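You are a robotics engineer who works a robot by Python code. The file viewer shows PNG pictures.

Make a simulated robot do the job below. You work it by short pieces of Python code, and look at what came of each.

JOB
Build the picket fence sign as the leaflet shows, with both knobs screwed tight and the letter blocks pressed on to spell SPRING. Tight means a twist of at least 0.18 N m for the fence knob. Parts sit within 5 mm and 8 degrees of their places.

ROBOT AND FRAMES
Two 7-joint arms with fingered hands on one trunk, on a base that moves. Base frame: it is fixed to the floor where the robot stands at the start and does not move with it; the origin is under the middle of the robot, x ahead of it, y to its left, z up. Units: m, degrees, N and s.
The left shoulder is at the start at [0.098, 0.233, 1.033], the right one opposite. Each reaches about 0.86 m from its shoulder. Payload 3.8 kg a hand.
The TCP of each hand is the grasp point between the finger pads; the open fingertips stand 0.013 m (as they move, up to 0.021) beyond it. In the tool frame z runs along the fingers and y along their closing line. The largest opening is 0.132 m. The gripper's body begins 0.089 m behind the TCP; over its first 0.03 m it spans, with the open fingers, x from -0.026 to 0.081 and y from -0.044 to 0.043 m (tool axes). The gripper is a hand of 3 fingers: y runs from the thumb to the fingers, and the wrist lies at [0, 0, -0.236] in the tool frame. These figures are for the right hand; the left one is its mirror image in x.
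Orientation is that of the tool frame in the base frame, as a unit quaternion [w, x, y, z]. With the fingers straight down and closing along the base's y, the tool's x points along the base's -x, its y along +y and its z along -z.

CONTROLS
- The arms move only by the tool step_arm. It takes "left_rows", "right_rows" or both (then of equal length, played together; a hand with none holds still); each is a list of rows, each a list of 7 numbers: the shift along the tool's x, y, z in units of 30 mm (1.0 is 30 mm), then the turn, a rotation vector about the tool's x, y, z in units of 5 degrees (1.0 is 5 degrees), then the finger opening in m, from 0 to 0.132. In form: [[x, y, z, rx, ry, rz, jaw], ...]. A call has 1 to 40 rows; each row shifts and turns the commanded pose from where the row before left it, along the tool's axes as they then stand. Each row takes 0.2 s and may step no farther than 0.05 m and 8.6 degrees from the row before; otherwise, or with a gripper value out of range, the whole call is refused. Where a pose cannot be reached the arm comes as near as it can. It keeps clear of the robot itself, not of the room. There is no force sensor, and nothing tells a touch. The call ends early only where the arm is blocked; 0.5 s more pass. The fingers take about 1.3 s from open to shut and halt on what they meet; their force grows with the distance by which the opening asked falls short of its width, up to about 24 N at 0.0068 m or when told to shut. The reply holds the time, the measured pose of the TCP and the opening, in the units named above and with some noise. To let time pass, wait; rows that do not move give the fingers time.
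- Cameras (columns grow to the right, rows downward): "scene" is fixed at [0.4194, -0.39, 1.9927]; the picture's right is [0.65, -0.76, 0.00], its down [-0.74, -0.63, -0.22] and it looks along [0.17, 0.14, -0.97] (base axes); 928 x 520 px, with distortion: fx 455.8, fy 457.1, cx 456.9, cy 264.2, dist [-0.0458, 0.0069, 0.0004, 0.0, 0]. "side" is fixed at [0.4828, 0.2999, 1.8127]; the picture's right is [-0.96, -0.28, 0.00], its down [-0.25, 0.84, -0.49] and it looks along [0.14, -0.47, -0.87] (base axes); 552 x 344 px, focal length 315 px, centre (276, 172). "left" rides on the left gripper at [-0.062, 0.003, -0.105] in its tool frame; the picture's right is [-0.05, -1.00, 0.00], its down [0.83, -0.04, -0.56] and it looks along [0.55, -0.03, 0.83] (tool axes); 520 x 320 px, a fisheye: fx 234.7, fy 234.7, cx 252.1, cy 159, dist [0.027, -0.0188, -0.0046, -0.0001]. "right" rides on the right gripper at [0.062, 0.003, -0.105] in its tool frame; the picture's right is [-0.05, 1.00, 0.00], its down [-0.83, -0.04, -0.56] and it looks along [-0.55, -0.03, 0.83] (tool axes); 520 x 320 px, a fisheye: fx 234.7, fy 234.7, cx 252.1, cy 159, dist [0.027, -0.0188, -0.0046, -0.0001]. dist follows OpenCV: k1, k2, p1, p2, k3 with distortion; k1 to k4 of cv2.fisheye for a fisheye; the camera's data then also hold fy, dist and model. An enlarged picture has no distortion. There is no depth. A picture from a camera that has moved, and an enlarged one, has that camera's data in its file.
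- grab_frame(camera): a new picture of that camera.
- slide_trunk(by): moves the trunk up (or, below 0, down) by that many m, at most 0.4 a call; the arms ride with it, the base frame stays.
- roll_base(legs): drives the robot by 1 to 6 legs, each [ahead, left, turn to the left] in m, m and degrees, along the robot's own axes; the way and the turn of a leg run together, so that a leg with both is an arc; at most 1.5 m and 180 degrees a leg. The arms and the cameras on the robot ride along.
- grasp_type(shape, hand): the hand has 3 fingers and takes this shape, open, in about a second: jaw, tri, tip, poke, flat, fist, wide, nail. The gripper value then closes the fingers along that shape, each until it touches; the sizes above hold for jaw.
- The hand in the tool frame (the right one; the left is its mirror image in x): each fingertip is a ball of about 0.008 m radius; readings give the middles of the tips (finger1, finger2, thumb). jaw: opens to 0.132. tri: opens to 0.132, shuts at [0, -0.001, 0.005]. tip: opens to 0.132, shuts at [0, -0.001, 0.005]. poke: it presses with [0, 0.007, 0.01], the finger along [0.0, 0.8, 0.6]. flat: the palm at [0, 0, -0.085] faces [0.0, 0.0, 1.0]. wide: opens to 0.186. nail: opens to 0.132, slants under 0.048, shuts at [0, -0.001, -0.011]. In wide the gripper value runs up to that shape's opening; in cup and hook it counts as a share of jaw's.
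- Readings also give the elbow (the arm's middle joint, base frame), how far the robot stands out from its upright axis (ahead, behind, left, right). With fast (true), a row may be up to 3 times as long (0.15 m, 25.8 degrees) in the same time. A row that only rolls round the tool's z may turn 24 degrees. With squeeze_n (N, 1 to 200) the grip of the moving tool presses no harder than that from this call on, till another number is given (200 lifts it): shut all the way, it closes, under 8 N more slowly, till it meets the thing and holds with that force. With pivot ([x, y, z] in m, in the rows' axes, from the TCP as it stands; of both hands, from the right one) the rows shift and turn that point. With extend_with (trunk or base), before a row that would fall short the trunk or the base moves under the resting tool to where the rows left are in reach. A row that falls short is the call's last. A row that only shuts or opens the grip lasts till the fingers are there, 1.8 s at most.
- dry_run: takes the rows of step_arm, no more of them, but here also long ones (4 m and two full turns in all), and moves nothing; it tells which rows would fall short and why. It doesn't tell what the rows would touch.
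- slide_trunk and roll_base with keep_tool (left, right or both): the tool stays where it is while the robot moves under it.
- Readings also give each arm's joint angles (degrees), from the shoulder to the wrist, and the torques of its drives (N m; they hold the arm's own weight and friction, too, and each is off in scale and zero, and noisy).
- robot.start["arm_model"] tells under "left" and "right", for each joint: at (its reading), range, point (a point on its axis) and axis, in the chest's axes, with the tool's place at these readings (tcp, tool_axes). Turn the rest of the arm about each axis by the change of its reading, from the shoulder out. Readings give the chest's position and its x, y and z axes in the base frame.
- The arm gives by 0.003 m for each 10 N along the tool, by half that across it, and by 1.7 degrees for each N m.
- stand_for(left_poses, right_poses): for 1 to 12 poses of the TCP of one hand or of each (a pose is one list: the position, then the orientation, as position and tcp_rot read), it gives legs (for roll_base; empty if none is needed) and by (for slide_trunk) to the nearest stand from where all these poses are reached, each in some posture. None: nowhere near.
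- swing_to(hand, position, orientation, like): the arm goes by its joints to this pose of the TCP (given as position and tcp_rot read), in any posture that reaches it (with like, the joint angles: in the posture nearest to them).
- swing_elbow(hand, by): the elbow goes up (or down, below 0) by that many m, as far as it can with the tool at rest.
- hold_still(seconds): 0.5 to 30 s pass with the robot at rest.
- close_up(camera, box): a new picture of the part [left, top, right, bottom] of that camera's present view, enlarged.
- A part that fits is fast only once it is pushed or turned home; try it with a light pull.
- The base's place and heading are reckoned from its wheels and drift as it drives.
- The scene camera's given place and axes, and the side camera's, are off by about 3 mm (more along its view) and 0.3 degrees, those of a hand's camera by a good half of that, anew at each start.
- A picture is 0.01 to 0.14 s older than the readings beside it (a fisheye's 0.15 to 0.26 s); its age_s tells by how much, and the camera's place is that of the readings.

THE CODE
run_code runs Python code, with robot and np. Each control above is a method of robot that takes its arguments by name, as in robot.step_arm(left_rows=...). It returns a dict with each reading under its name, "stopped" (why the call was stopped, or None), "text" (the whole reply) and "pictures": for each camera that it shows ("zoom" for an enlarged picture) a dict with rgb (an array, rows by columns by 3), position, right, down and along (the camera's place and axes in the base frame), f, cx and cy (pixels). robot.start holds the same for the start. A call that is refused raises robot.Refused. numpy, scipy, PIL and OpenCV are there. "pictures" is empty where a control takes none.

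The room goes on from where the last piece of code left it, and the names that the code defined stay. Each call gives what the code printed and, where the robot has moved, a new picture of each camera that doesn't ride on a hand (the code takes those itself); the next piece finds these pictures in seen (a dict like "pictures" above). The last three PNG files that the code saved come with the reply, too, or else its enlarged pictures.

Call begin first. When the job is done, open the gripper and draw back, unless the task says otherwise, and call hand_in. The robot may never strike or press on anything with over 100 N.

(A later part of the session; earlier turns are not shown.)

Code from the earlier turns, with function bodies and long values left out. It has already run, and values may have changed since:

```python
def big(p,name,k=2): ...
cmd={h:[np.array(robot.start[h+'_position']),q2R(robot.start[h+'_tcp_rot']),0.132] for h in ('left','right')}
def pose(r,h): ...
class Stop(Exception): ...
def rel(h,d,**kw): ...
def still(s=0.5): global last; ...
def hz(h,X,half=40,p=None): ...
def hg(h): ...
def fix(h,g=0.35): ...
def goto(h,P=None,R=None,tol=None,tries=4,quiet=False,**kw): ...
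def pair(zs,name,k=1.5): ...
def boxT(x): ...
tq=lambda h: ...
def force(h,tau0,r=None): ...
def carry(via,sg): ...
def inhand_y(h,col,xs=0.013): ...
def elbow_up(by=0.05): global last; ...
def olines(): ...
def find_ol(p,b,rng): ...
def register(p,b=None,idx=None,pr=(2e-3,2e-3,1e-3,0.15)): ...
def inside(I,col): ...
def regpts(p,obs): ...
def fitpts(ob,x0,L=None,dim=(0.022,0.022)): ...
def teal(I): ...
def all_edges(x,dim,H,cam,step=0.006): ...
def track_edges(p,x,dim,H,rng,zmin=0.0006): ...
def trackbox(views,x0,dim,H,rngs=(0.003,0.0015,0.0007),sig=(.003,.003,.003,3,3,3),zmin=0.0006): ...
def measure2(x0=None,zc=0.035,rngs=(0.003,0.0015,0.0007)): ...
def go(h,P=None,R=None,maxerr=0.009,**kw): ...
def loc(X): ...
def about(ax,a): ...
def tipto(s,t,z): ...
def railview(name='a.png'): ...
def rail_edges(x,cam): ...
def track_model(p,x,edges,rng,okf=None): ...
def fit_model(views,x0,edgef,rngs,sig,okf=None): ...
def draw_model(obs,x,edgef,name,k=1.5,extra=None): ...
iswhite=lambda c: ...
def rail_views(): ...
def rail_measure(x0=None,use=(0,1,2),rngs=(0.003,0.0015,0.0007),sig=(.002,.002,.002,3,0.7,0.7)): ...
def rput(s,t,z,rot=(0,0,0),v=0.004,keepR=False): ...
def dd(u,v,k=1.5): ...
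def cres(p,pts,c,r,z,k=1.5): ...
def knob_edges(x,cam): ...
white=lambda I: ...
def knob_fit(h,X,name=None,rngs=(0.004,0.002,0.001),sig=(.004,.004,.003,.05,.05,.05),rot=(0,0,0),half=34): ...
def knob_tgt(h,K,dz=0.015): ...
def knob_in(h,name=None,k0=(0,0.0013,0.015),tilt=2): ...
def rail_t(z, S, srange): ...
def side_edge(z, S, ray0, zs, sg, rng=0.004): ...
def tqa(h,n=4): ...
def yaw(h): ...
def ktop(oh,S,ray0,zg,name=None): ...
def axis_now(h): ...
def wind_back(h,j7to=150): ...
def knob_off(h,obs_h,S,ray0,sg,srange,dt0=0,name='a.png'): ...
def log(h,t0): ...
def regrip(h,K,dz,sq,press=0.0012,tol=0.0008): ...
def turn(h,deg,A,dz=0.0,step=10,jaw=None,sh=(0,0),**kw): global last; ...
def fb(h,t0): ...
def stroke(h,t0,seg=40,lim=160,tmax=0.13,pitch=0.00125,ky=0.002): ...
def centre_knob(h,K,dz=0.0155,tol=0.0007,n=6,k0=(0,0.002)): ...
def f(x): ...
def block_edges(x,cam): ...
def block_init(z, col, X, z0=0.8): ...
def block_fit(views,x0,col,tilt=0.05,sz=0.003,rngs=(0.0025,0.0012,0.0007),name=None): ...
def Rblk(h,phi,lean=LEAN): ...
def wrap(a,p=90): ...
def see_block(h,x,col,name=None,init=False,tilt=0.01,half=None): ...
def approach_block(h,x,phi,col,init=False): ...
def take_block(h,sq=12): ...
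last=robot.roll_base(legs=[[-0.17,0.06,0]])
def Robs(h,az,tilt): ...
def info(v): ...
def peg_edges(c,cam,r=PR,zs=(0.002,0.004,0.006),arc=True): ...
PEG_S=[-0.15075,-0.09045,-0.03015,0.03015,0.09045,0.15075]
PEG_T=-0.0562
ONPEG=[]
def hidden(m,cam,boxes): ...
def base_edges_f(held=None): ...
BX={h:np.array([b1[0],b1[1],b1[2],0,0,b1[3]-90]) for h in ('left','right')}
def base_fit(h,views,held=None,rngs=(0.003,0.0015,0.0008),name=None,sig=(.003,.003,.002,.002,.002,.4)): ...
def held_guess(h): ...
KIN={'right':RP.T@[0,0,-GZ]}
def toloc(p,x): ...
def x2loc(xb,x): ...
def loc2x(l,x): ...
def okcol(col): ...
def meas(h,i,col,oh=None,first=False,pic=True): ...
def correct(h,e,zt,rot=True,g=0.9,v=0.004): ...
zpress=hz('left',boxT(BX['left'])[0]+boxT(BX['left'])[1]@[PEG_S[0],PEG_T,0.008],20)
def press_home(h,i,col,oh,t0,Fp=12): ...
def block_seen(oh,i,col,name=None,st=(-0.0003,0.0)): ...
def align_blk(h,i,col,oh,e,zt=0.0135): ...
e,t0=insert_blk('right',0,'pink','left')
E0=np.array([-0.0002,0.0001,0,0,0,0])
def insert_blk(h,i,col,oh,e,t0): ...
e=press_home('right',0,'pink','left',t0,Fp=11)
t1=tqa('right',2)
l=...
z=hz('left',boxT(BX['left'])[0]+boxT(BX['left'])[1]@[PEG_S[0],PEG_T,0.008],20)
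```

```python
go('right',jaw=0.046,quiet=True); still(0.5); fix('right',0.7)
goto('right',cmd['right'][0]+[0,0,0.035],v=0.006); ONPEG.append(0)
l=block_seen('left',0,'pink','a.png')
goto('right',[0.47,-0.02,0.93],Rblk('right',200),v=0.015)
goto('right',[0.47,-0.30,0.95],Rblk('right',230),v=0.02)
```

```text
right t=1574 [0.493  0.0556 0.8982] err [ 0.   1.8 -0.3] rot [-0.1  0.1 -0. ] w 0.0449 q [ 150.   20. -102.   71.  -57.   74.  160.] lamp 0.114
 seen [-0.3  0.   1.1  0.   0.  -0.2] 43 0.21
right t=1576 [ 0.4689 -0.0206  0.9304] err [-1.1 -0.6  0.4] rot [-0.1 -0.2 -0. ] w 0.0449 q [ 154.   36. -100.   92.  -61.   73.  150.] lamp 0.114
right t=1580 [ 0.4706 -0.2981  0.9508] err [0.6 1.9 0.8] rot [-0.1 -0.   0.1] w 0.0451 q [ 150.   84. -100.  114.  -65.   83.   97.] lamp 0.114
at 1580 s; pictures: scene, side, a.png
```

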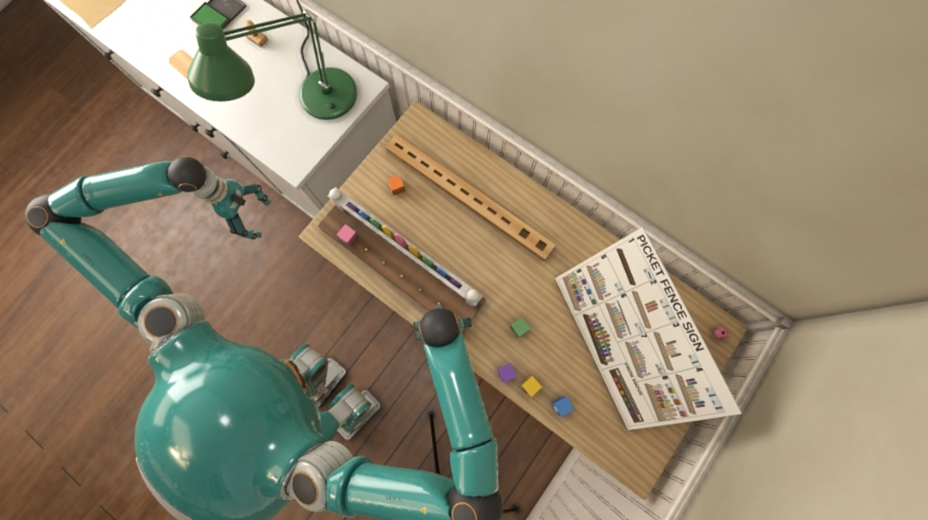

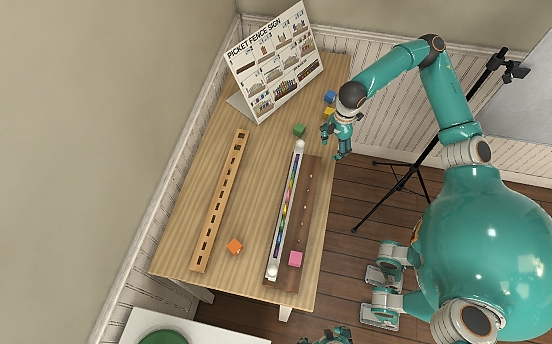

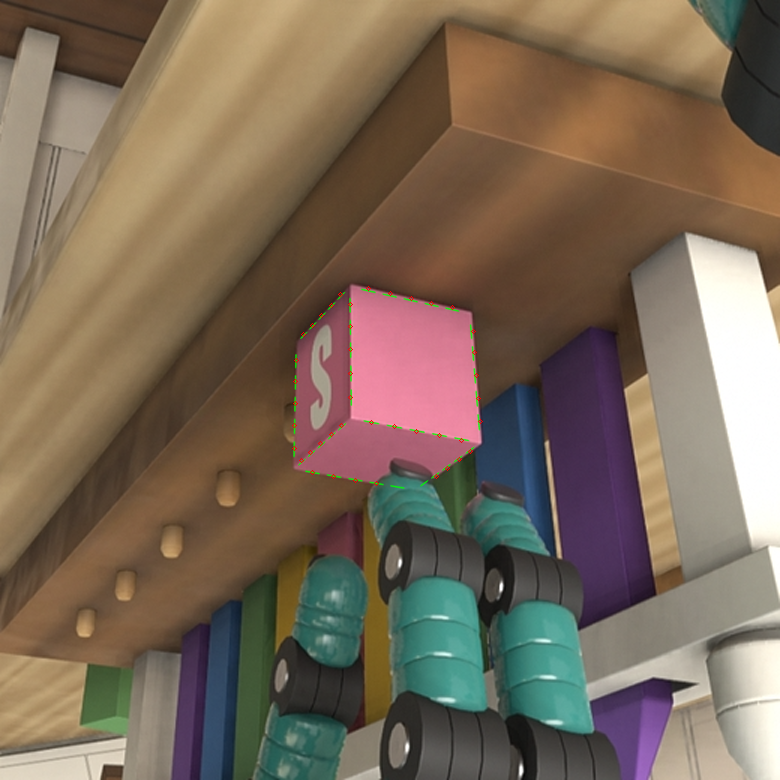

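```python
o,R=boxT(BX['left']); z=hz('left',o+R@[PEG_S[0],PEG_T,0.018],20); zl_=toloc(z,BX['left'])
for BW in (0.0356,0.036,0.0364):
    for BH in (0.0353,0.0357,0.0361,0.0365):
        l2,o4,m4=fit_model([zl_],[PEG_S[0],PEG_T,0.0004,0,0,0],block_edges,(0.002,0.0008),(.000005,.000005,.003,.01,.01,3),okcol('pink'))
        print(BW,BH,(l2[2]*1e3).round(2),round(m4,3),end=' | ')
    print()
BW=0.0361; BH=0.036; GZ=BH-0.004
print(BX)
goto('left',[0.42,0.23,1.0],Rblk('left',135),v=0.015,w=4,jaw=0.05)
goto('left',[0.55,0.19,1.0],Rblk('left',150),v=0.015)
goto('left',[0.67,0.10,0.99],Rblk('left',152.9),v=0.015)
goto('left',[0.687,0.064,0.93],v=0.012)
big(hg('left'),'a.png',2)
```

```text
0.0356 0.0353 1.0 0.198 | 0.0356 0.0357 0.68 0.214 | 0.0356 0.0361 0.29 0.215 | 0.0356 0.0365 0.0 0.258 | 
0.036 0.0353 1.08 0.184 | 0.036 0.0357 0.76 0.243 | 0.036 0.0361 0.4 0.212 | 0.036 0.0365 0.09 0.245 | 
0.0364 0.0353 1.23 0.123 | 0.0364 0.0357 0.76 0.17 | 0.0364 0.0361 0.47 0.086 | 0.0364 0.0365 0.1 0.104 | 
{'left': array([  0.5575,  -0.094 ,   0.8317,   0.0006,   0.0003, -86.5828]), 'right': array([  0.5566,  -0.0931,   0.8314,   0.    ,  -0.    , -86.799 ])}
left t=1582 [0.4213 0.2292 1.0007] err [ 1.3 -0.8  0.7] rot [ 0.1 -0.  -0.2] w 0.0505 q [130. 103. -68. 116. -63. 102.  92.] lamp 0.139
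left t=1585 [0.5492 0.1884 0.999 ] err [-0.8 -1.6 -1. ] rot [ 0.2  0.1 -0. ] w 0.0505 q [132.  81. -74.  91. -73. 101. 102.] lamp 0.086
left t=1588 [0.668  0.1029 0.9907] err [-2.   2.9  0.7] rot [-0.   0.2  0.1] w 0.0505 q [134.  52. -77.  53. -80. 100.  95.] lamp 0.109
left t=1591 [0.6877 0.061  0.9293] err [ 0.7 -3.  -0.7] rot [-0.   0.2  0.1] w 0.0505 q [129.  46. -78.  50. -82.  94.  96.] lamp 0.123
at 1591 s; pictures: scene, side, a.png
```

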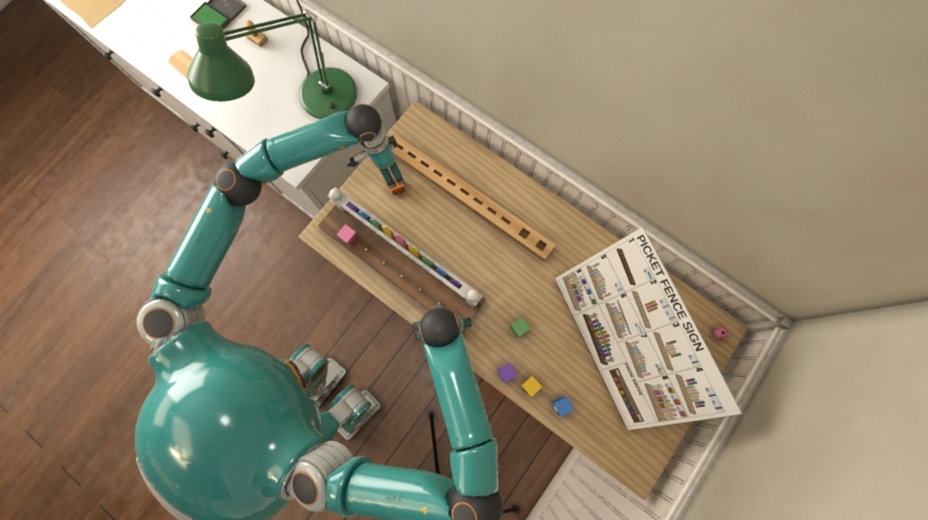

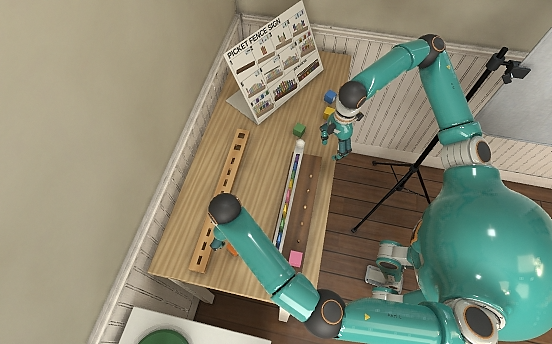

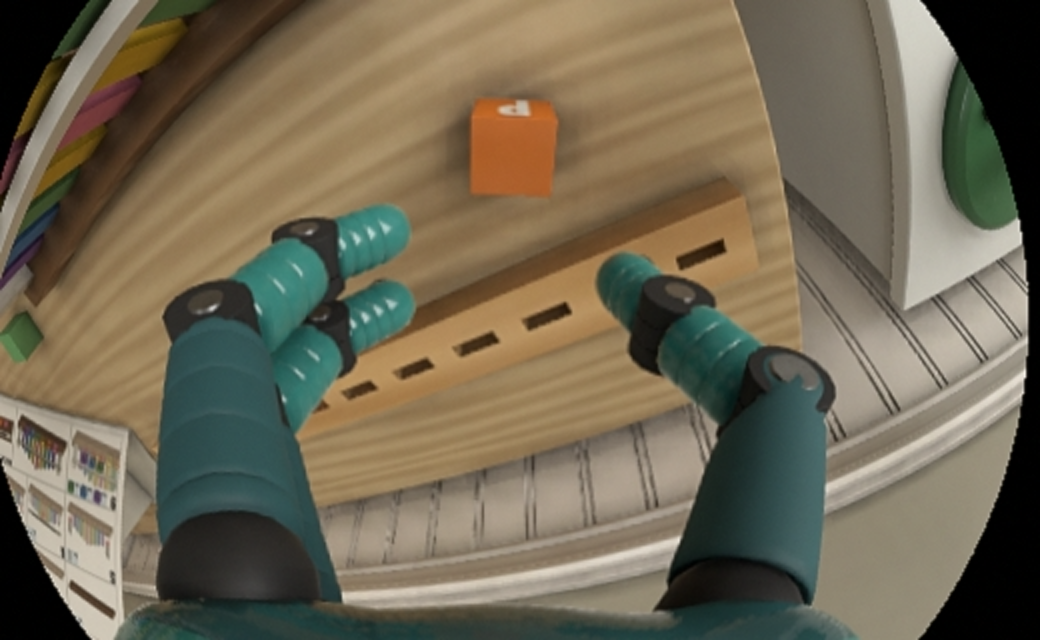

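```python
BW=0.0363; BH=0.0362; GZ=BH-0.0035
def approach_block(h,x,phi,col,init=False):
    goto(h,np.array(x[:3])+[0,0,0.085],Rblk(h,phi),jaw=0.058,v=0.02,w=7)
    x=see_block(h,x,col,init=init); phi+=wrap(x[5]-phi)
    goto(h,x[:3]+[0,0,0.056],Rblk(h,phi),v=0.008)
    x=see_block(h,x,col); phi+=wrap(x[5]-phi)
    goto(h,x[:3]+[0,0,GZ+0.002],Rblk(h,phi),v=0.006)
    for i in range(8):
        x=see_block(h,x,col,'a.png'); P,R=pose(last,h); e=x[:3]+[0,0,GZ]-P; k=R.T@e; print('  off',(k*1e3).round(1),'yaw',round(wrap(x[5]-phi),1))
        if (abs(k[0])<0.0013 and abs(k[1])<0.002 and abs(k[2])<0.0013) or i==7: break
        go(h,cmd[h][0]+e*0.6,quiet=True); still(0.5)
    return x,phi
xo,phio=approach_block('left',np.array([0.686,0.061,0.801,0,0,-27.1]),152.9,'orange',init=True)
```

```text
left t=1592 [0.6845 0.0594 0.8842] err [-1.5 -1.6 -1.8] rot [-0.1 -0.2  0. ] w 0.0575 q [125.  48. -80.  56. -82.  88. 100.] lamp 0.114
 block [  0.689    0.0663   0.7992   0.0015  -0.0023 -26.9922] res 0.079 n 33
left t=1594 [0.6913 0.0664 0.8533] err [ 2.3  0.1 -1.9] rot [-0.2  0.  -0.1] w 0.0575 q [122.  47. -80.  55. -83.  86.  98.] lamp 0.113
 block [  0.6893   0.0663   0.7984   0.0024  -0.0045 -27.0878] res 0.047 n 34
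left t=1596 [0.6897 0.0659 0.8344] err [ 0.4 -0.4  1.3] rot [-0.2  0.  -0. ] w 0.0575 q [120.  47. -80.  56. -84.  84.  99.] lamp 0.115
 block [  0.6879   0.0657   0.7997   0.0042  -0.002  -27.1371] res 0.046 n 35
  off [-1.7  1.   1.8] yaw -0.0
 block [  0.6889   0.0652   0.7993   0.006    0.     -27.2661] res 0.072 n 35
  off [-1.   0.8  1.5] yaw -0.2
 block [  0.6899   0.0657   0.7993   0.0077   0.0024 -27.0651] res 0.054 n 35
  off [ 0.1 -0.8  0.5] yaw 0.0
at 1598 s; pictures: scene, side, a.png
```

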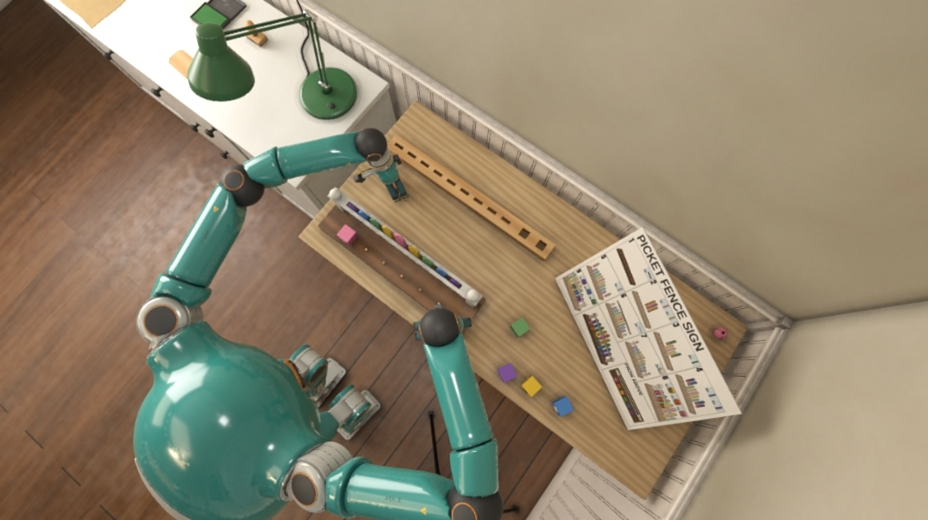

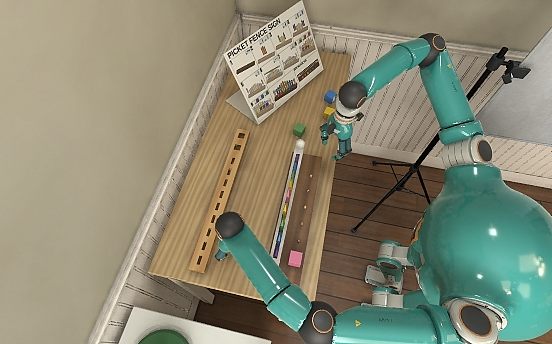

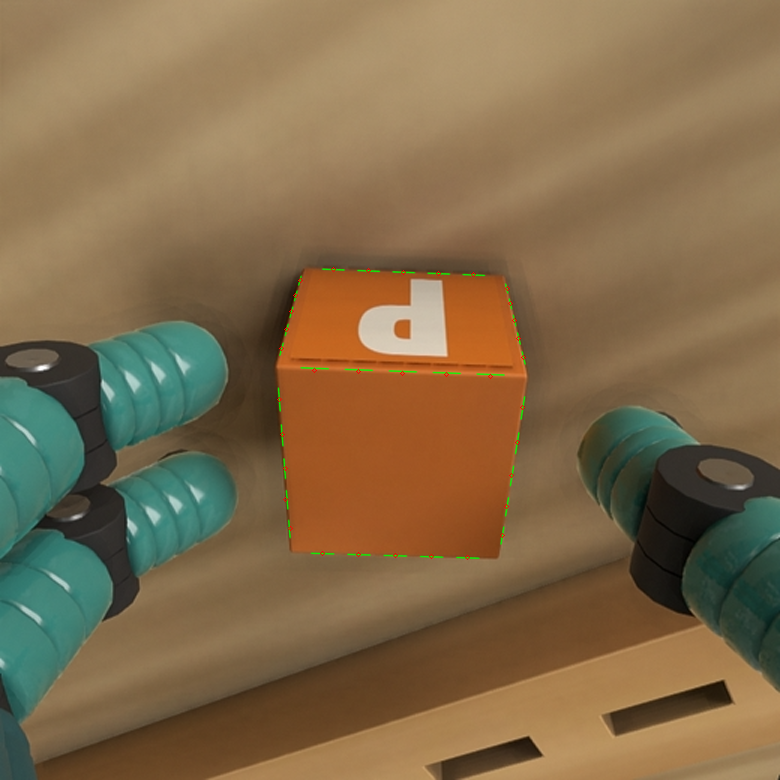

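```python
take_block('left',sq=16); KIN['left']=Rblk('left',phio).T@[0,0,-GZ]
goto('left',[0.688,0.066,0.93],v=0.012)
goto('left',[0.67,0.11,1.01],v=0.012)
goto('left',[0.55,0.18,1.01],Rblk('left',165),v=0.015)
goto('left',[0.45,0.12,1.0],Rblk('left',180),v=0.015)
RPL=Rblk('left',183.3)
def bw(h,s,t,z):
    o,R=boxT(BX[h]); return o+R@[s,t,z]
goto('left',bw('left',PEG_S[1],PEG_T-0.02,GZ+0.07),RPL,v=0.015)
goto('right',[0.41,-0.21,0.90],Robs('right',245,15),v=0.015,w=4,jaw=0.07)
goto('left',bw('left',PEG_S[1]+0.004,PEG_T,GZ+0.035),RPL,v=0.008)
e=meas('left',1,'orange','right',first=True)
```

```text
w 0.0316 0.0316 [ 0.1  0.1 -0.7] [[-0.0118, 0.0237, 0.0048], [0.0121, 0.0239, 0.0051], [0.0004, -0.0229, 0.0038]]
left t=1604 [0.6871 0.0641 0.9319] err [-0.9 -1.9  1.9] rot [-0.2 -0.2 -0. ] w 0.0316 q [129.  46. -78.  51. -82.  94.  96.] lamp 0.12
left t=1607 [0.6711 0.1099 1.0098] err [ 1.1 -0.1 -0.2] rot [-0.1 -0.1 -0. ] w 0.0316 q [135.  52. -77.  49. -80. 102.  92.] lamp 0.115
left t=1610 [0.5515 0.1784 1.0121] err [ 1.5 -1.6  2.1] rot [-0.   0.1  0. ] w 0.0315 q [136.  79. -77.  90. -73. 102. 119.] lamp 0.098
left t=1612 [0.4505 0.1182 1.0001] err [ 0.5 -1.8  0.1] rot [ 0.1  0.4 -0.2] w 0.0316 q [139.  82. -74. 115. -66. 100. 156.] lamp 0.143
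left t=1615 [ 0.4759 -0.0076  0.9343] err [-0.2  0.7 -0.1] rot [ 0.1  0.3 -0.2] w 0.0316 q [136.  60. -81. 109. -74.  90. 172.] lamp 0.115
right t=1618 [ 0.4127 -0.2106  0.901 ] err [ 2.7 -0.6  1. ] rot [-0.2  0.   0. ] w 0.0696 q [147.  81. -99. 132. -71.  65. 102.] lamp 0.115
left t=1620 [ 0.4966 -0.0089  0.8995] err [0.3 2.2 0.1] rot [ 0.4 -0.1  0.3] w 0.0316 q [133.  58. -83. 107. -78.  87. 171.] lamp 0.107
 own   [ 4.4 -1.4 34.6  0.4  0.7 -0.1] n 33 39 res 0.04 0.03
 both  [ 4.6 -1.6 35.6  0.7  0.1 -0.1] n [32, 30] 57 res 0.11 0.05
at 1620 s; pictures: scene, side, b.png, a.png, c.png
```

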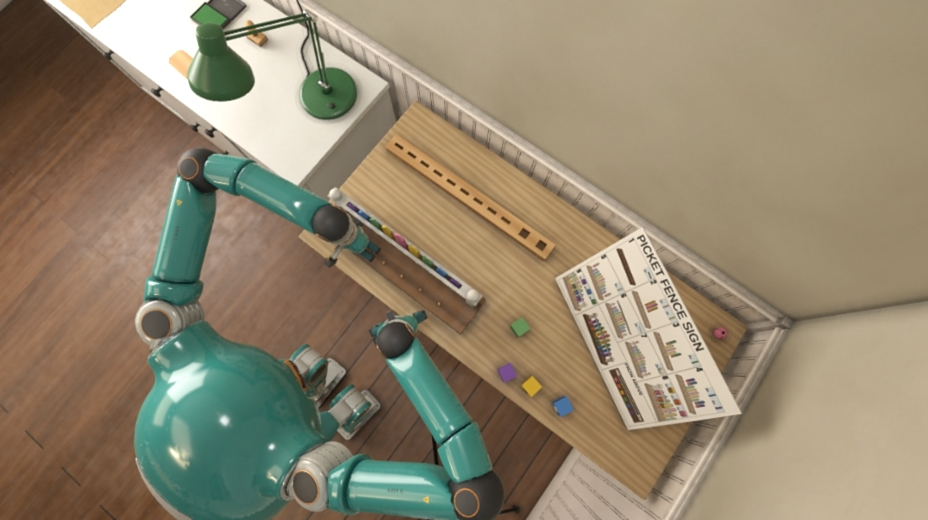

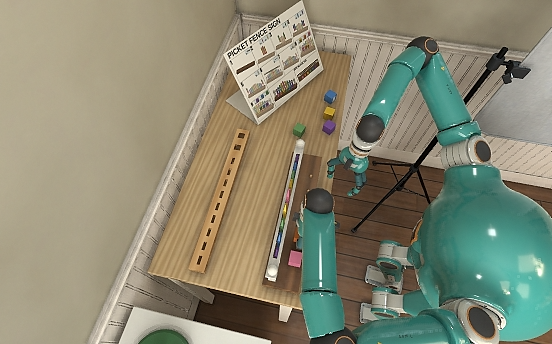

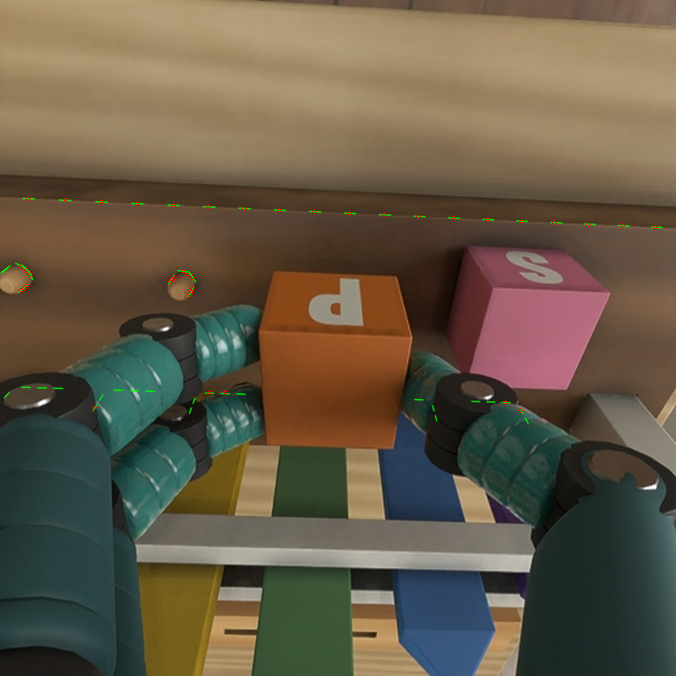

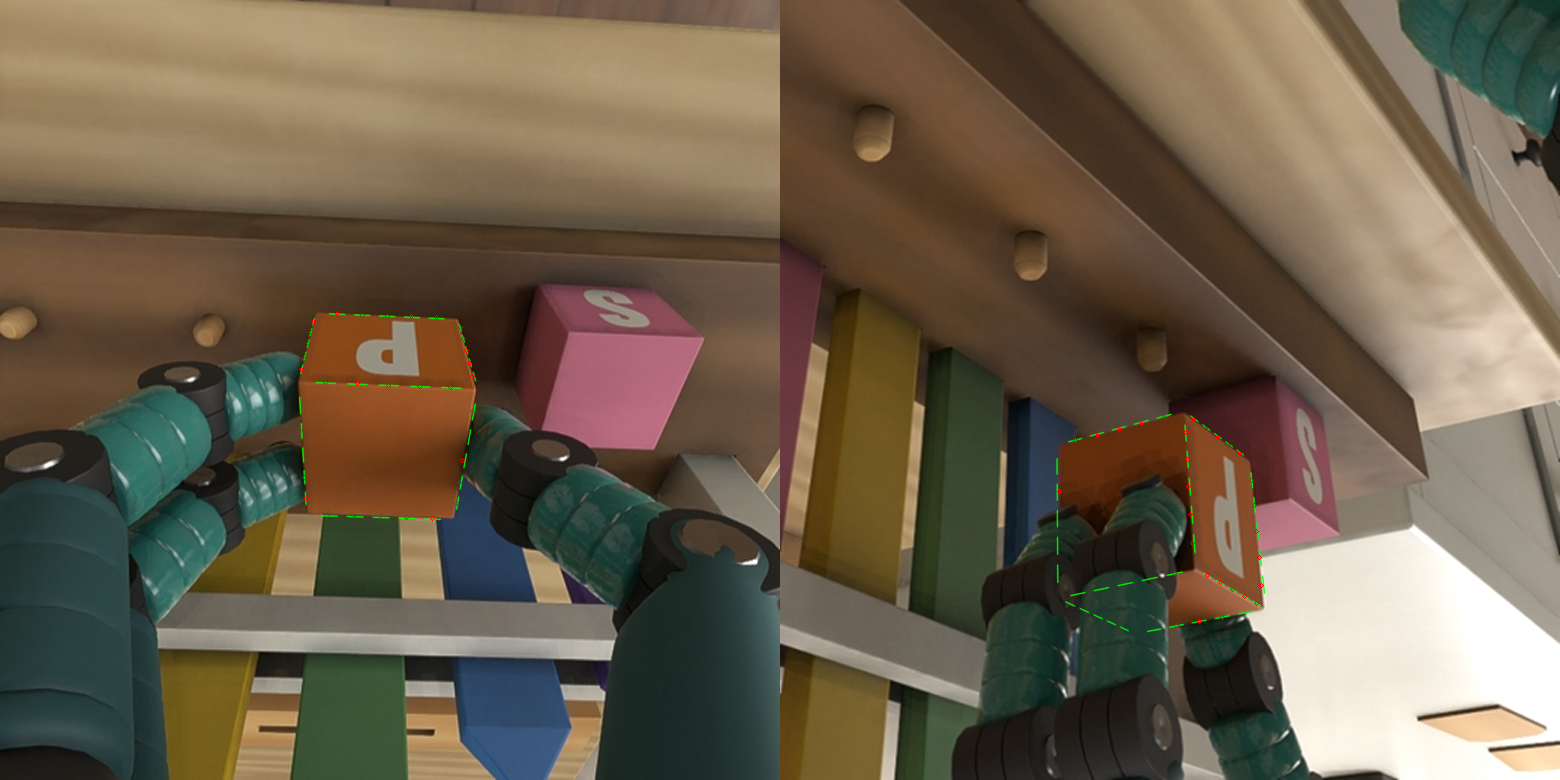

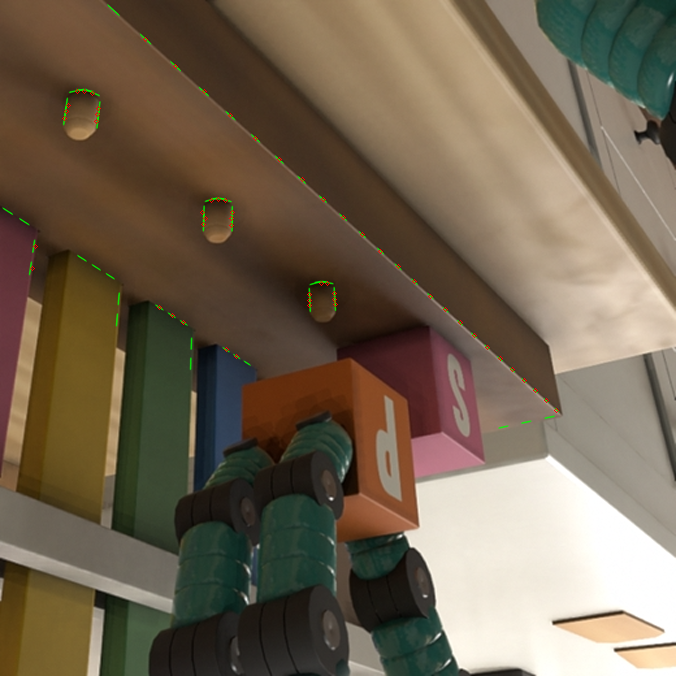

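```python
E0=np.zeros(6)
correct('left',e,0.02); e=meas('left',1,'orange','right',pic=False)
e=align_blk('left',1,'orange','right',e); t0=tqa('left',2); print(last['left_joint angles'])
e=insert_blk('left',1,'orange','right',e,t0)
e=meas('left',1,'orange','right')
```

```text
own   [ 0.5 -0.3 18.6 -0.   0.4  0.1] n 32 29 res 0.02 0.05
 both  [ 0.5 -0.8 20.   0.4 -0.1  0.2] n [29, 29] 51 res 0.11 0.06
 own   [ 0.8  0.9 11.9 -0.1  0.3  0.1] n 32 24 res 0.03 0.03
 both  [ 0.5  0.3 13.5  0.1  1.4 -0. ] n [29, 23] 49 res 0.10 0.07
[130.5, 58.9, -83.4, 108.0, -80.2, 85.1, 171.1]
F [-0.1  0.2 -0.1] cz 0.8738 0.0316
 own   [ 0.4  0.6  9.9 -0.2  0.5  0.1] n 33 23 res 0.02 0.03
 both  [ 0.4  0.3 10.6  0.   0.4  0. ] n [33, 27] 47 res 0.09 0.04
F [ 0.2 -0.2  0.3] cz 0.8710 0.0316
 own   [ 1.9  0.8  6.2 -0.1  0.4  0. ] n 33 22 res 0.03 0.03
 both  [ 1.9  0.   8.3  0.6 -0.1 -0.1] n [23, 25] 46 res 0.07 0.04
F [-0.4  0.3 -0.4] cz 0.8692 0.0316
 own   [0.1 0.8 3.4 0.4 0.4 0.2] n 33 24 res 0.03 0.04
 both  [ 0.  -0.   5.9  0.9 -0.1  0.1] n [21, 25] 47 res 0.08 0.04
F [-0.5  0.2 -0.2] cz 0.8674 0.0316
 own   [-0.3  0.6  2.9  0.3  0.4  0.1] n 34 20 res 0.03 0.04
 both  [-0.2  0.1  4.5  0.7 -0.2  0.1] n [29, 26] 47 res 0.10 0.05
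F [-0.2  0.  -0.4] cz 0.8656 0.0316
 own   [ 0.1  0.8 -0.1  0.1  0.5  0.1] n 33 23 res 0.03 0.04
 both  [ 0.1  0.2  1.6  0.5  0.1 -0.1] n [28, 26] 48 res 0.06 0.06
F [0.7 0.1 0.2] cz 0.8638 0.0316
 own   [ 0.2  1.2 -0.9 -0.5  0.5  0.1] n 33 22 res 0.03 0.05
 both  [ 0.3  0.6  0.8 -0.1  0.  -0.1] n [27, 26] 48 res 0.06 0.05
F [-0.2 -0.3 -4. ] cz 0.8620 0.0316
 own   [ 0.4  1.  -1.   0.4  0.4  0.2] n 30 23 res 0.02 0.05
 both  [0.4 0.4 0.7 0.7 0.  0. ] n [24, 25] 48 res 0.07 0.05
 own   [ 0.3  1.1 -1.4  0.4  0.5  0.2] n 31 23 res 0.02 0.04
 both  [0.4 0.4 0.7 0.9 0.  0. ] n [24, 25] 46 res 0.07 0.04
at 1631 s; pictures: scene, side, b.png, a.png, c.png
```

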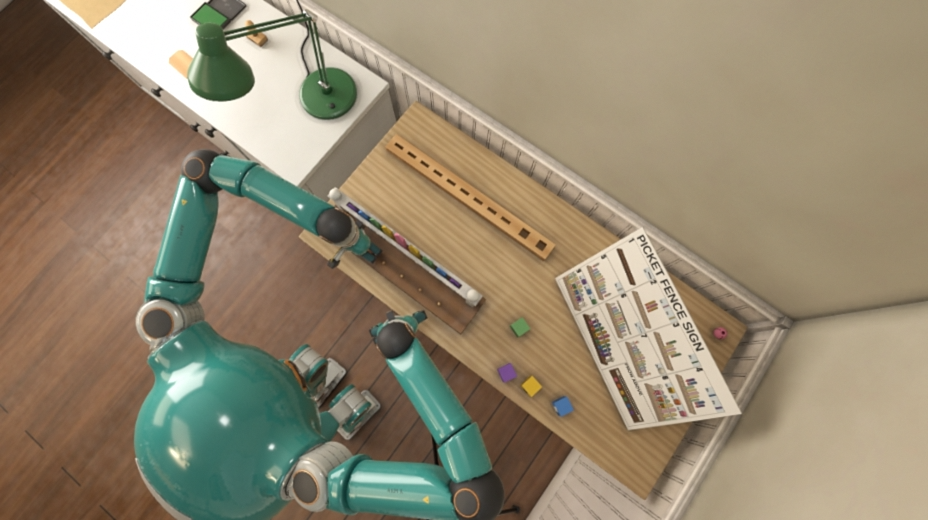

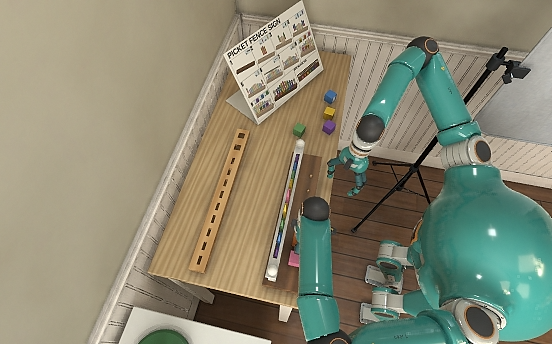

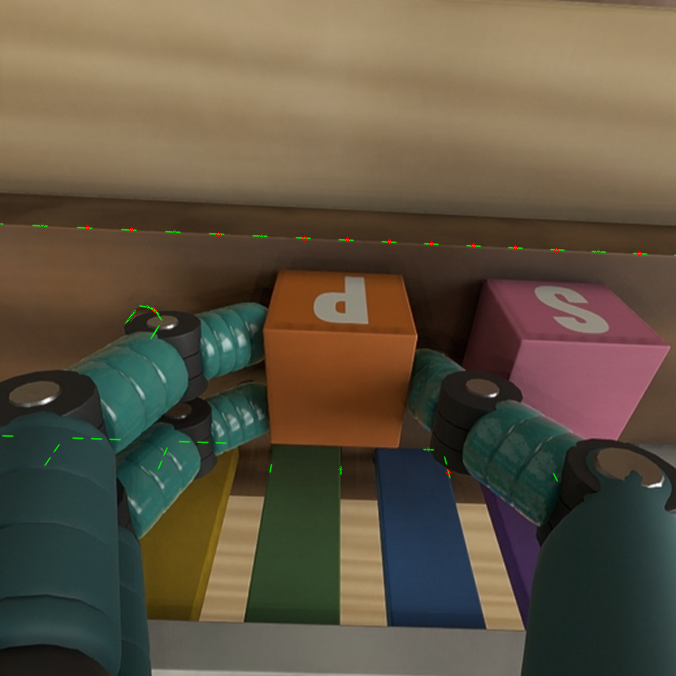

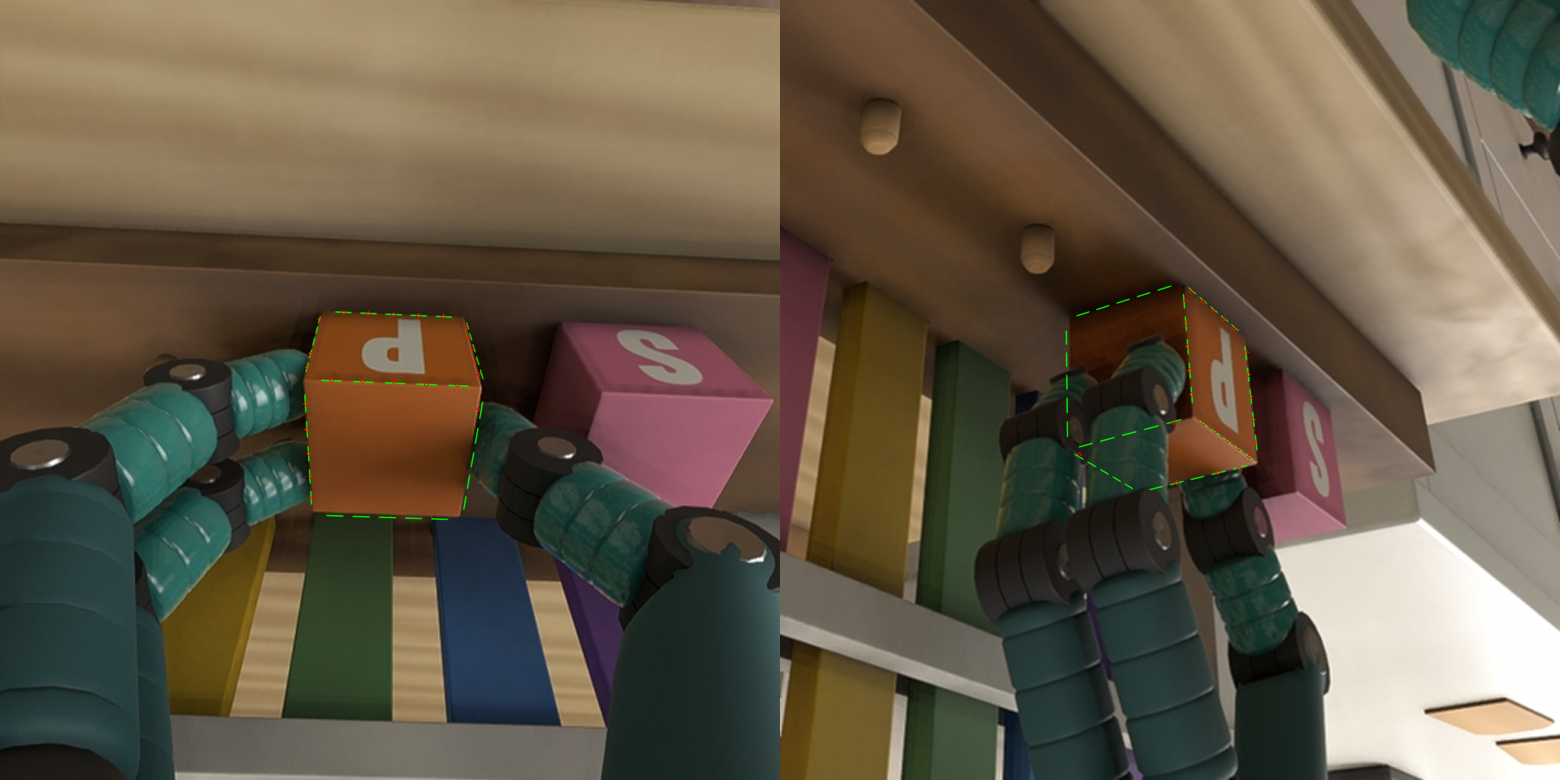

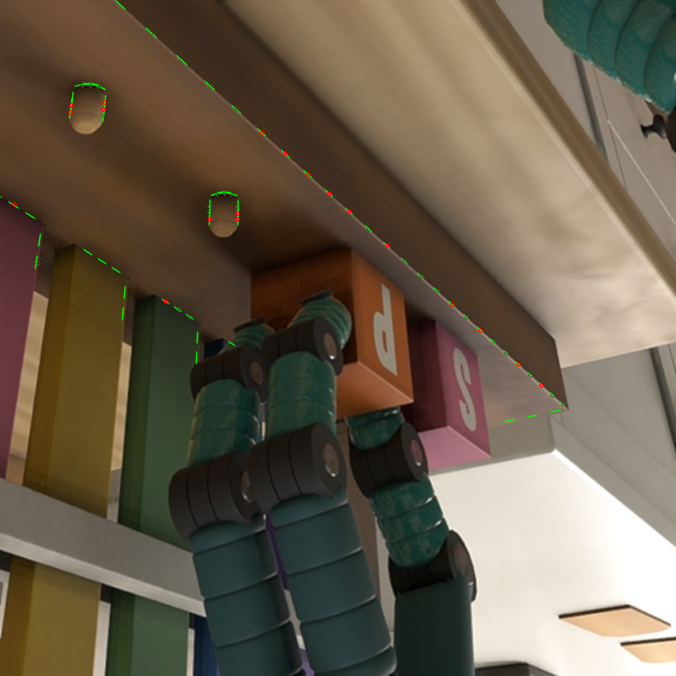

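```python
def press_home(h,i,col,oh,t0,Fp=11):
    for it in range(10):
        F=force(h,t0); rel(h,np.r_[-F[:2]*0.0001,-0.0015],quiet=True,maxerr=0.014); still(0.5); F=force(h,t0)
        if F[2]<-Fp: break
    print('pressed',F.round(1),last[h+'_gripper_width']); e=meas(h,i,col,oh,pic=False)
    for it in range(8):
        F=force(h,t0)
        if F[2]>-5: break
        rel(h,np.r_[-F[:2]*0.0001,min(0.002,(-F[2]-5)*0.0003+0.0008)],quiet=True,maxerr=0.014); still(0.5)
    print('eased',force(h,t0).round(1))
    go(h,jaw=0.039,quiet=True,maxerr=0.014); still(0.6); print('open',last[h+'_gripper_width'],pose(last,h)[0],force(h,t0).round(1)); return e
def pull_test(h,i,col,oh):
    l0=block_seen(oh,i,col,st=(0,0)); go(h,jaw=0.0,squeeze_n=1,quiet=True); still(1.0); print('w',last[h+'_gripper_width']); t1=tqa(h,2); ok=True; Fs=[]
    for it in range(3):
        rel(h,[0,0,0.0016],quiet=True); ta=tqa(h,2); F=force(h,t1); Fs.append(F[2]); print(F.round(1),pose(last,h)[0],last[h+'_gripper_width']); l=block_seen(oh,i,col,st=(0,0))
        if l[2]-l0[2]>0.001: ok=False; break
    print('FAST' if ok else 'LOOSE','mean pull %.1f'%np.mean(Fs)); return ok
def let_go(h,i,col,oh):
    go(h,jaw=0.0405,quiet=True); still(0.5); rel(h,[0,0,0.010],v=0.004,quiet=True); go(h,jaw=0.048,quiet=True); still(0.5); fix(h,0.7)
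    goto(h,cmd[h][0]+[-0.003,0,0.03],v=0.008); ONPEG.append(i); block_seen(oh,i,col,'a.png',st=(0,0))
e=press_home('left',1,'orange','right',t0)
if pull_test('left',1,'orange','right'): let_go('left',1,'orange','right')
```

```text
pressed [  0.2  -1.3 -11.8] 0.0317
 own   [ 0.5  1.  -1.2  0.4  0.4  0.2] n 33 22 res 0.02 0.04
 both  [0.3 0.3 0.6 0.7 0.4 0. ] n [26, 23] 49 res 0.06 0.05
eased [ 0.3 -0.5 -4.3]
open 0.0376 [ 0.4979 -0.0056  0.8611] [-0.   0.9  0.2]
 seen [0.  0.  0.4 0.  0.  0.4] 26 0.14
w 0.0332
[ 0.1 -0.3  0.9] [ 0.4975 -0.0045  0.8616] 0.035
 seen [ 0.   0.   0.5  0.  -0.   0.5] 29 0.25
[ 0.4 -0.5  0.1] [ 0.4982 -0.0059  0.8634] 0.035
 seen [ 0.   0.   0.4 -0.   0.   0.5] 26 0.2
[ 0.3 -0.4  0.2] [ 0.4975 -0.0053  0.8655] 0.0344
 seen [ 0.   0.   0.4 -0.   0.   0.6] 25 0.16
FAST mean pull 0.4
left t=1650 [ 0.495  -0.004   0.9051] err [0.2 1.  0.8] rot [0.  0.  0.1] w 0.0478 q [134.  60. -82. 107. -77.  88. 170.] lamp 0.106
 seen [-0.  -0.   0.3  0.  -0.   0.4] 37 0.12
at 1650 s; pictures: scene, side, a.png
```

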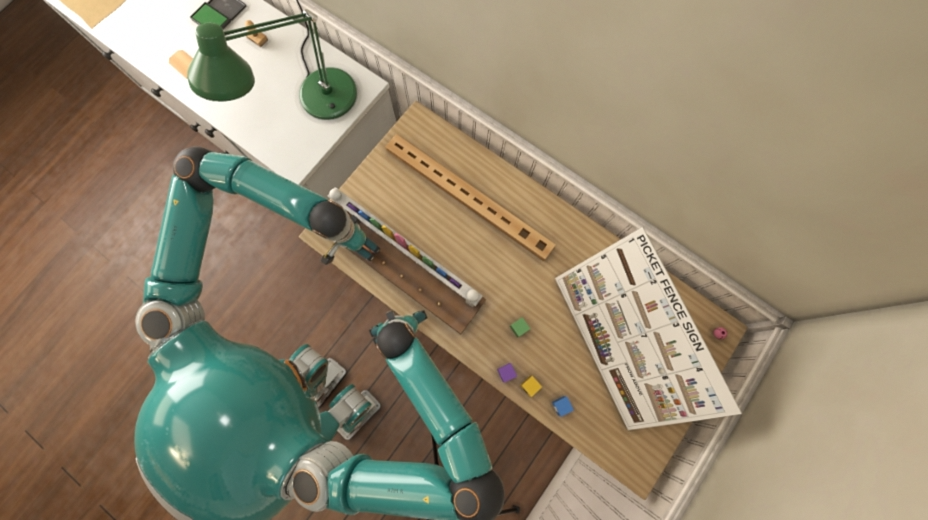

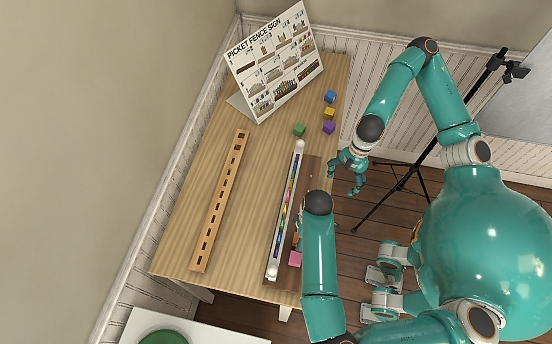

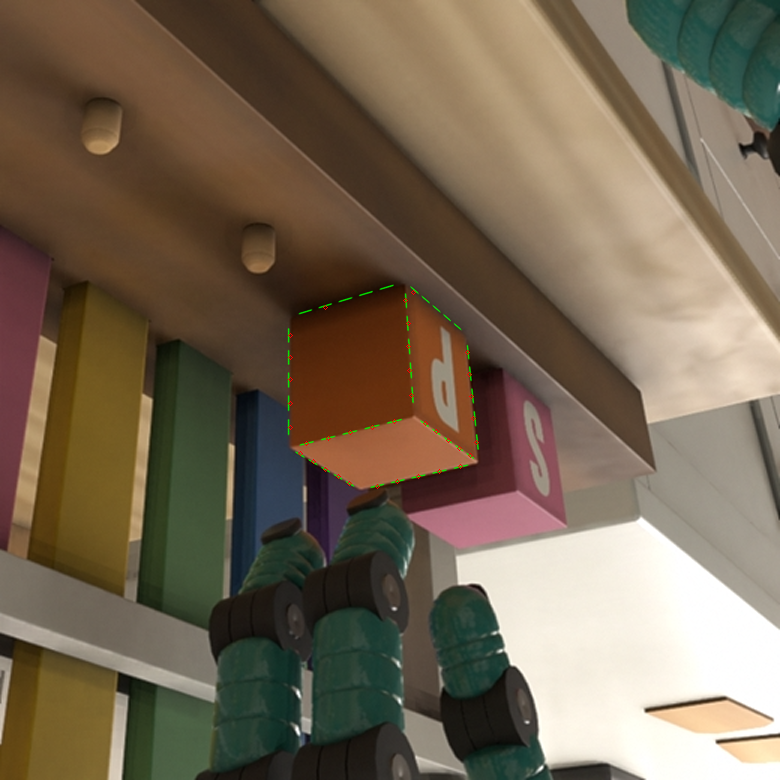

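```python
def pull_test(h,i,col,oh,sq=1.0):
    l0=block_seen(oh,i,col,st=(0,0)); t1=tqa(h,3); go(h,jaw=0.0,squeeze_n=sq,quiet=True); still(1.0); print('w',last[h+'_gripper_width'],force(h,t1).round(1)); ok=True; Fs=[]
    for it in range(3):
        rel(h,[0,0,0.0018],quiet=True); ta=tqa(h,3); F=force(h,t1+tq(h)-ta); Fs.append(F[2]); print(F.round(1),pose(last,h)[0],last[h+'_gripper_width']); l=block_seen(oh,i,col,st=(0,0))
        if l[2]-l0[2]>0.001: ok=False; break
    print('FAST' if ok else 'LOOSE','mean pull %.1f'%np.mean(Fs)); return ok
ONPEG.remove(1)
goto('left',[0.4978,-0.0053,0.878],jaw=0.042,v=0.006)
goto('left',[0.4978,-0.0053,0.866],jaw=0.039,v=0.004,tol=0.0012)
goto('left',[0.4978,-0.0053,0.8615],v=0.003)
if pull_test('left',1,'orange','right',sq=1.5): let_go('left',1,'orange','right')
```

```text
left t=1652 [ 0.4991 -0.0057  0.8791] err [ 1.3 -0.4  1.1] rot [0.1 0.  0. ] w 0.0423 q [131.  59. -84. 108. -79.  85. 171.] lamp 0.102
left t=1656 [ 0.4966 -0.0059  0.8667] err [-1.2 -0.6  0.7] rot [-0.  0.  0.] w 0.0398 q [130.  59. -84. 108. -81.  84. 171.] lamp 0.1
left t=1658 [ 0.496  -0.0046  0.8629] err [-1.8  0.7  1.4] rot [0.2 0.  0. ] w 0.0389 q [129.  59. -84. 109. -81.  84. 172.] lamp 0.099
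 seen [0.  0.  0.4 0.  0.  0.4] 27 0.16
w 0.0335 [ 0.2 -0.8  1.3]
[ 0.3 -1.2  2.4] [ 0.4971 -0.0047  0.8644] 0.0335
 seen [0.  0.  0.4 0.  0.  0.4] 22 0.12
[ 0.2 -1.   2.1] [ 0.4981 -0.005   0.8648] 0.0335
 seen [0.  0.  0.5 0.  0.  0.3] 27 0.15
[ 0.4 -1.2  2.2] [ 0.4979 -0.0043  0.8671] 0.0335
 seen [0.  0.  0.4 0.  0.  0.5] 27 0.15
FAST mean pull 2.2
left t=1672 [ 0.4959 -0.0058  0.9076] err [ 1.4 -0.6  0.1] rot [-0.  0.  0.] w 0.0466 q [133.  59. -82. 107. -77.  88. 170.] lamp 0.106
 seen [-0.  -0.   0.4  0.  -0.   0.4] 41 0.16
at 1672 s; pictures: scene, side, a.png
```

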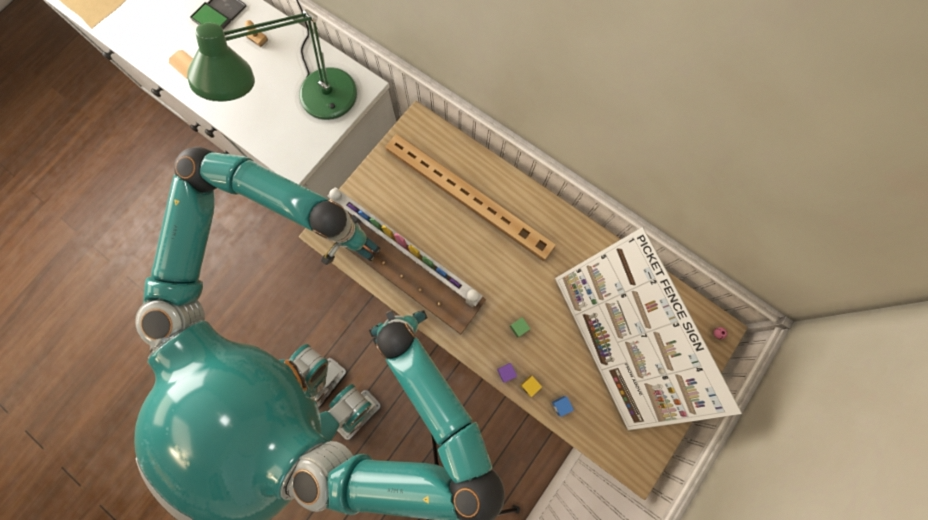

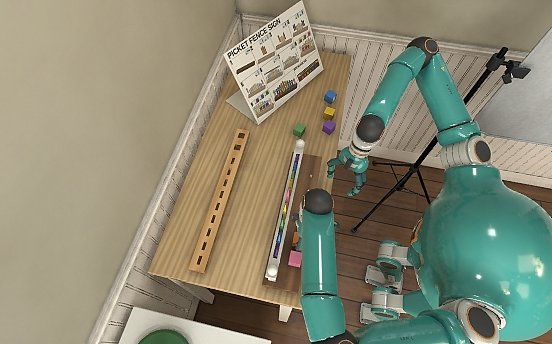

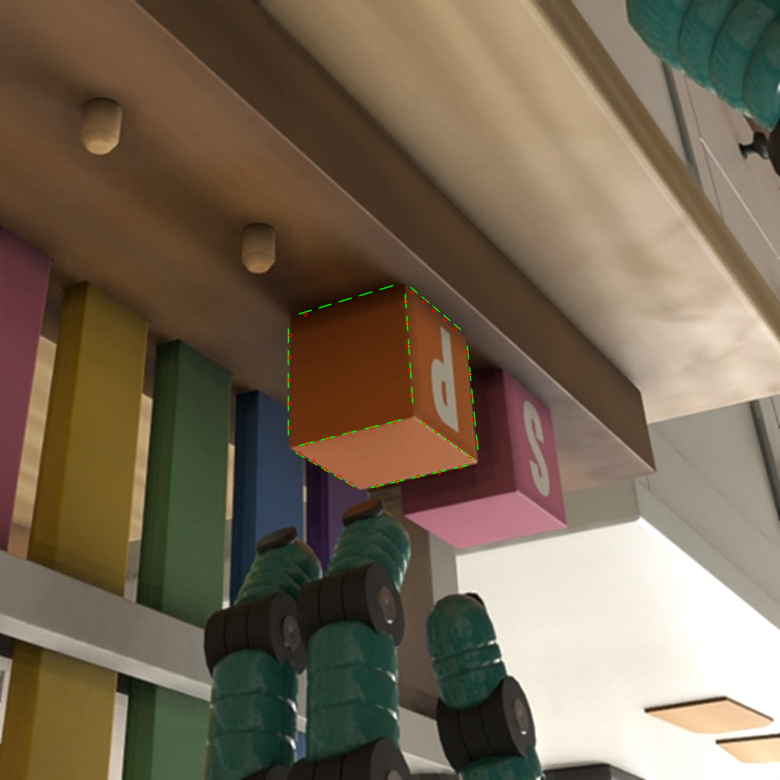

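```python
goto('left',[0.45,0.06,0.93],Rblk('left',160),v=0.015)
goto('left',[0.385,0.115,0.90],Robs('left',122,15),v=0.015,w=4,jaw=0.07)
goto('right',[0.45,-0.40,0.93],Rblk('right',210),v=0.02,jaw=0.05)
goto('right',[0.49,-0.555,0.92],Rblk('right',185),v=0.02)
p=hg('right'); big(p,'a.png',2)
XB={}
for col,X in (('yellow',[0.504,-0.558]),('purple',[0.488,-0.49]),('blue',[0.517,-0.648])):
    z=hz('right',[*X,0.82],45); x0,s=block_init(z,col,X); x,obs,m=block_fit([z],x0,col,tilt=0.01); XB[col]=x; print(col,round(s,2),x.round(4),round(m,3),len(obs[0][1])); XB[col+'z']=z
pair([XB['purplez'],XB['yellowz'],XB['bluez']],'b.png',1.1)
```

```text
left t=1674 [0.4487 0.0614 0.9281] err [-1.3  1.4 -1.9] rot [-0.1 -0.2 -0.4] w 0.0466 q [133.  76. -77. 121. -72.  89. 145.] lamp 0.121
left t=1677 [0.3851 0.1147 0.8999] err [ 0.1 -0.3 -0.1] rot [ 0.  -0.3 -0.3] w 0.0697 q [122. 100. -72. 140. -72.  74. 101.] lamp 0.172
right t=1680 [ 0.4536 -0.3985  0.9306] err [3.6 1.5 0.6] rot [-0.1 -0.1  0.2] w 0.0494 q [145. 100. -99. 118. -71.  86. 106.] lamp 0.172
right t=1683 [ 0.4881 -0.557   0.9191] err [-1.9 -2.  -0.9] rot [-0.1 -0.3 -0.2] w 0.0494 q [136. 107. -98.  98. -76.  88. 103.] lamp 0.172
yellow 0.87 [ 0.5111 -0.5539  0.7962 -0.0009 -0.0026 -8.7763] 0.041 25
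purple 0.83 [  0.4977  -0.4861   0.7966  -0.0005  -0.0044 -25.0731] 0.047 36
blue 0.81 [  0.523   -0.6459   0.7972   0.0002  -0.0032 -25.8763] 0.104 40
at 1683 s; pictures: scene, side, a.png, b.png
```

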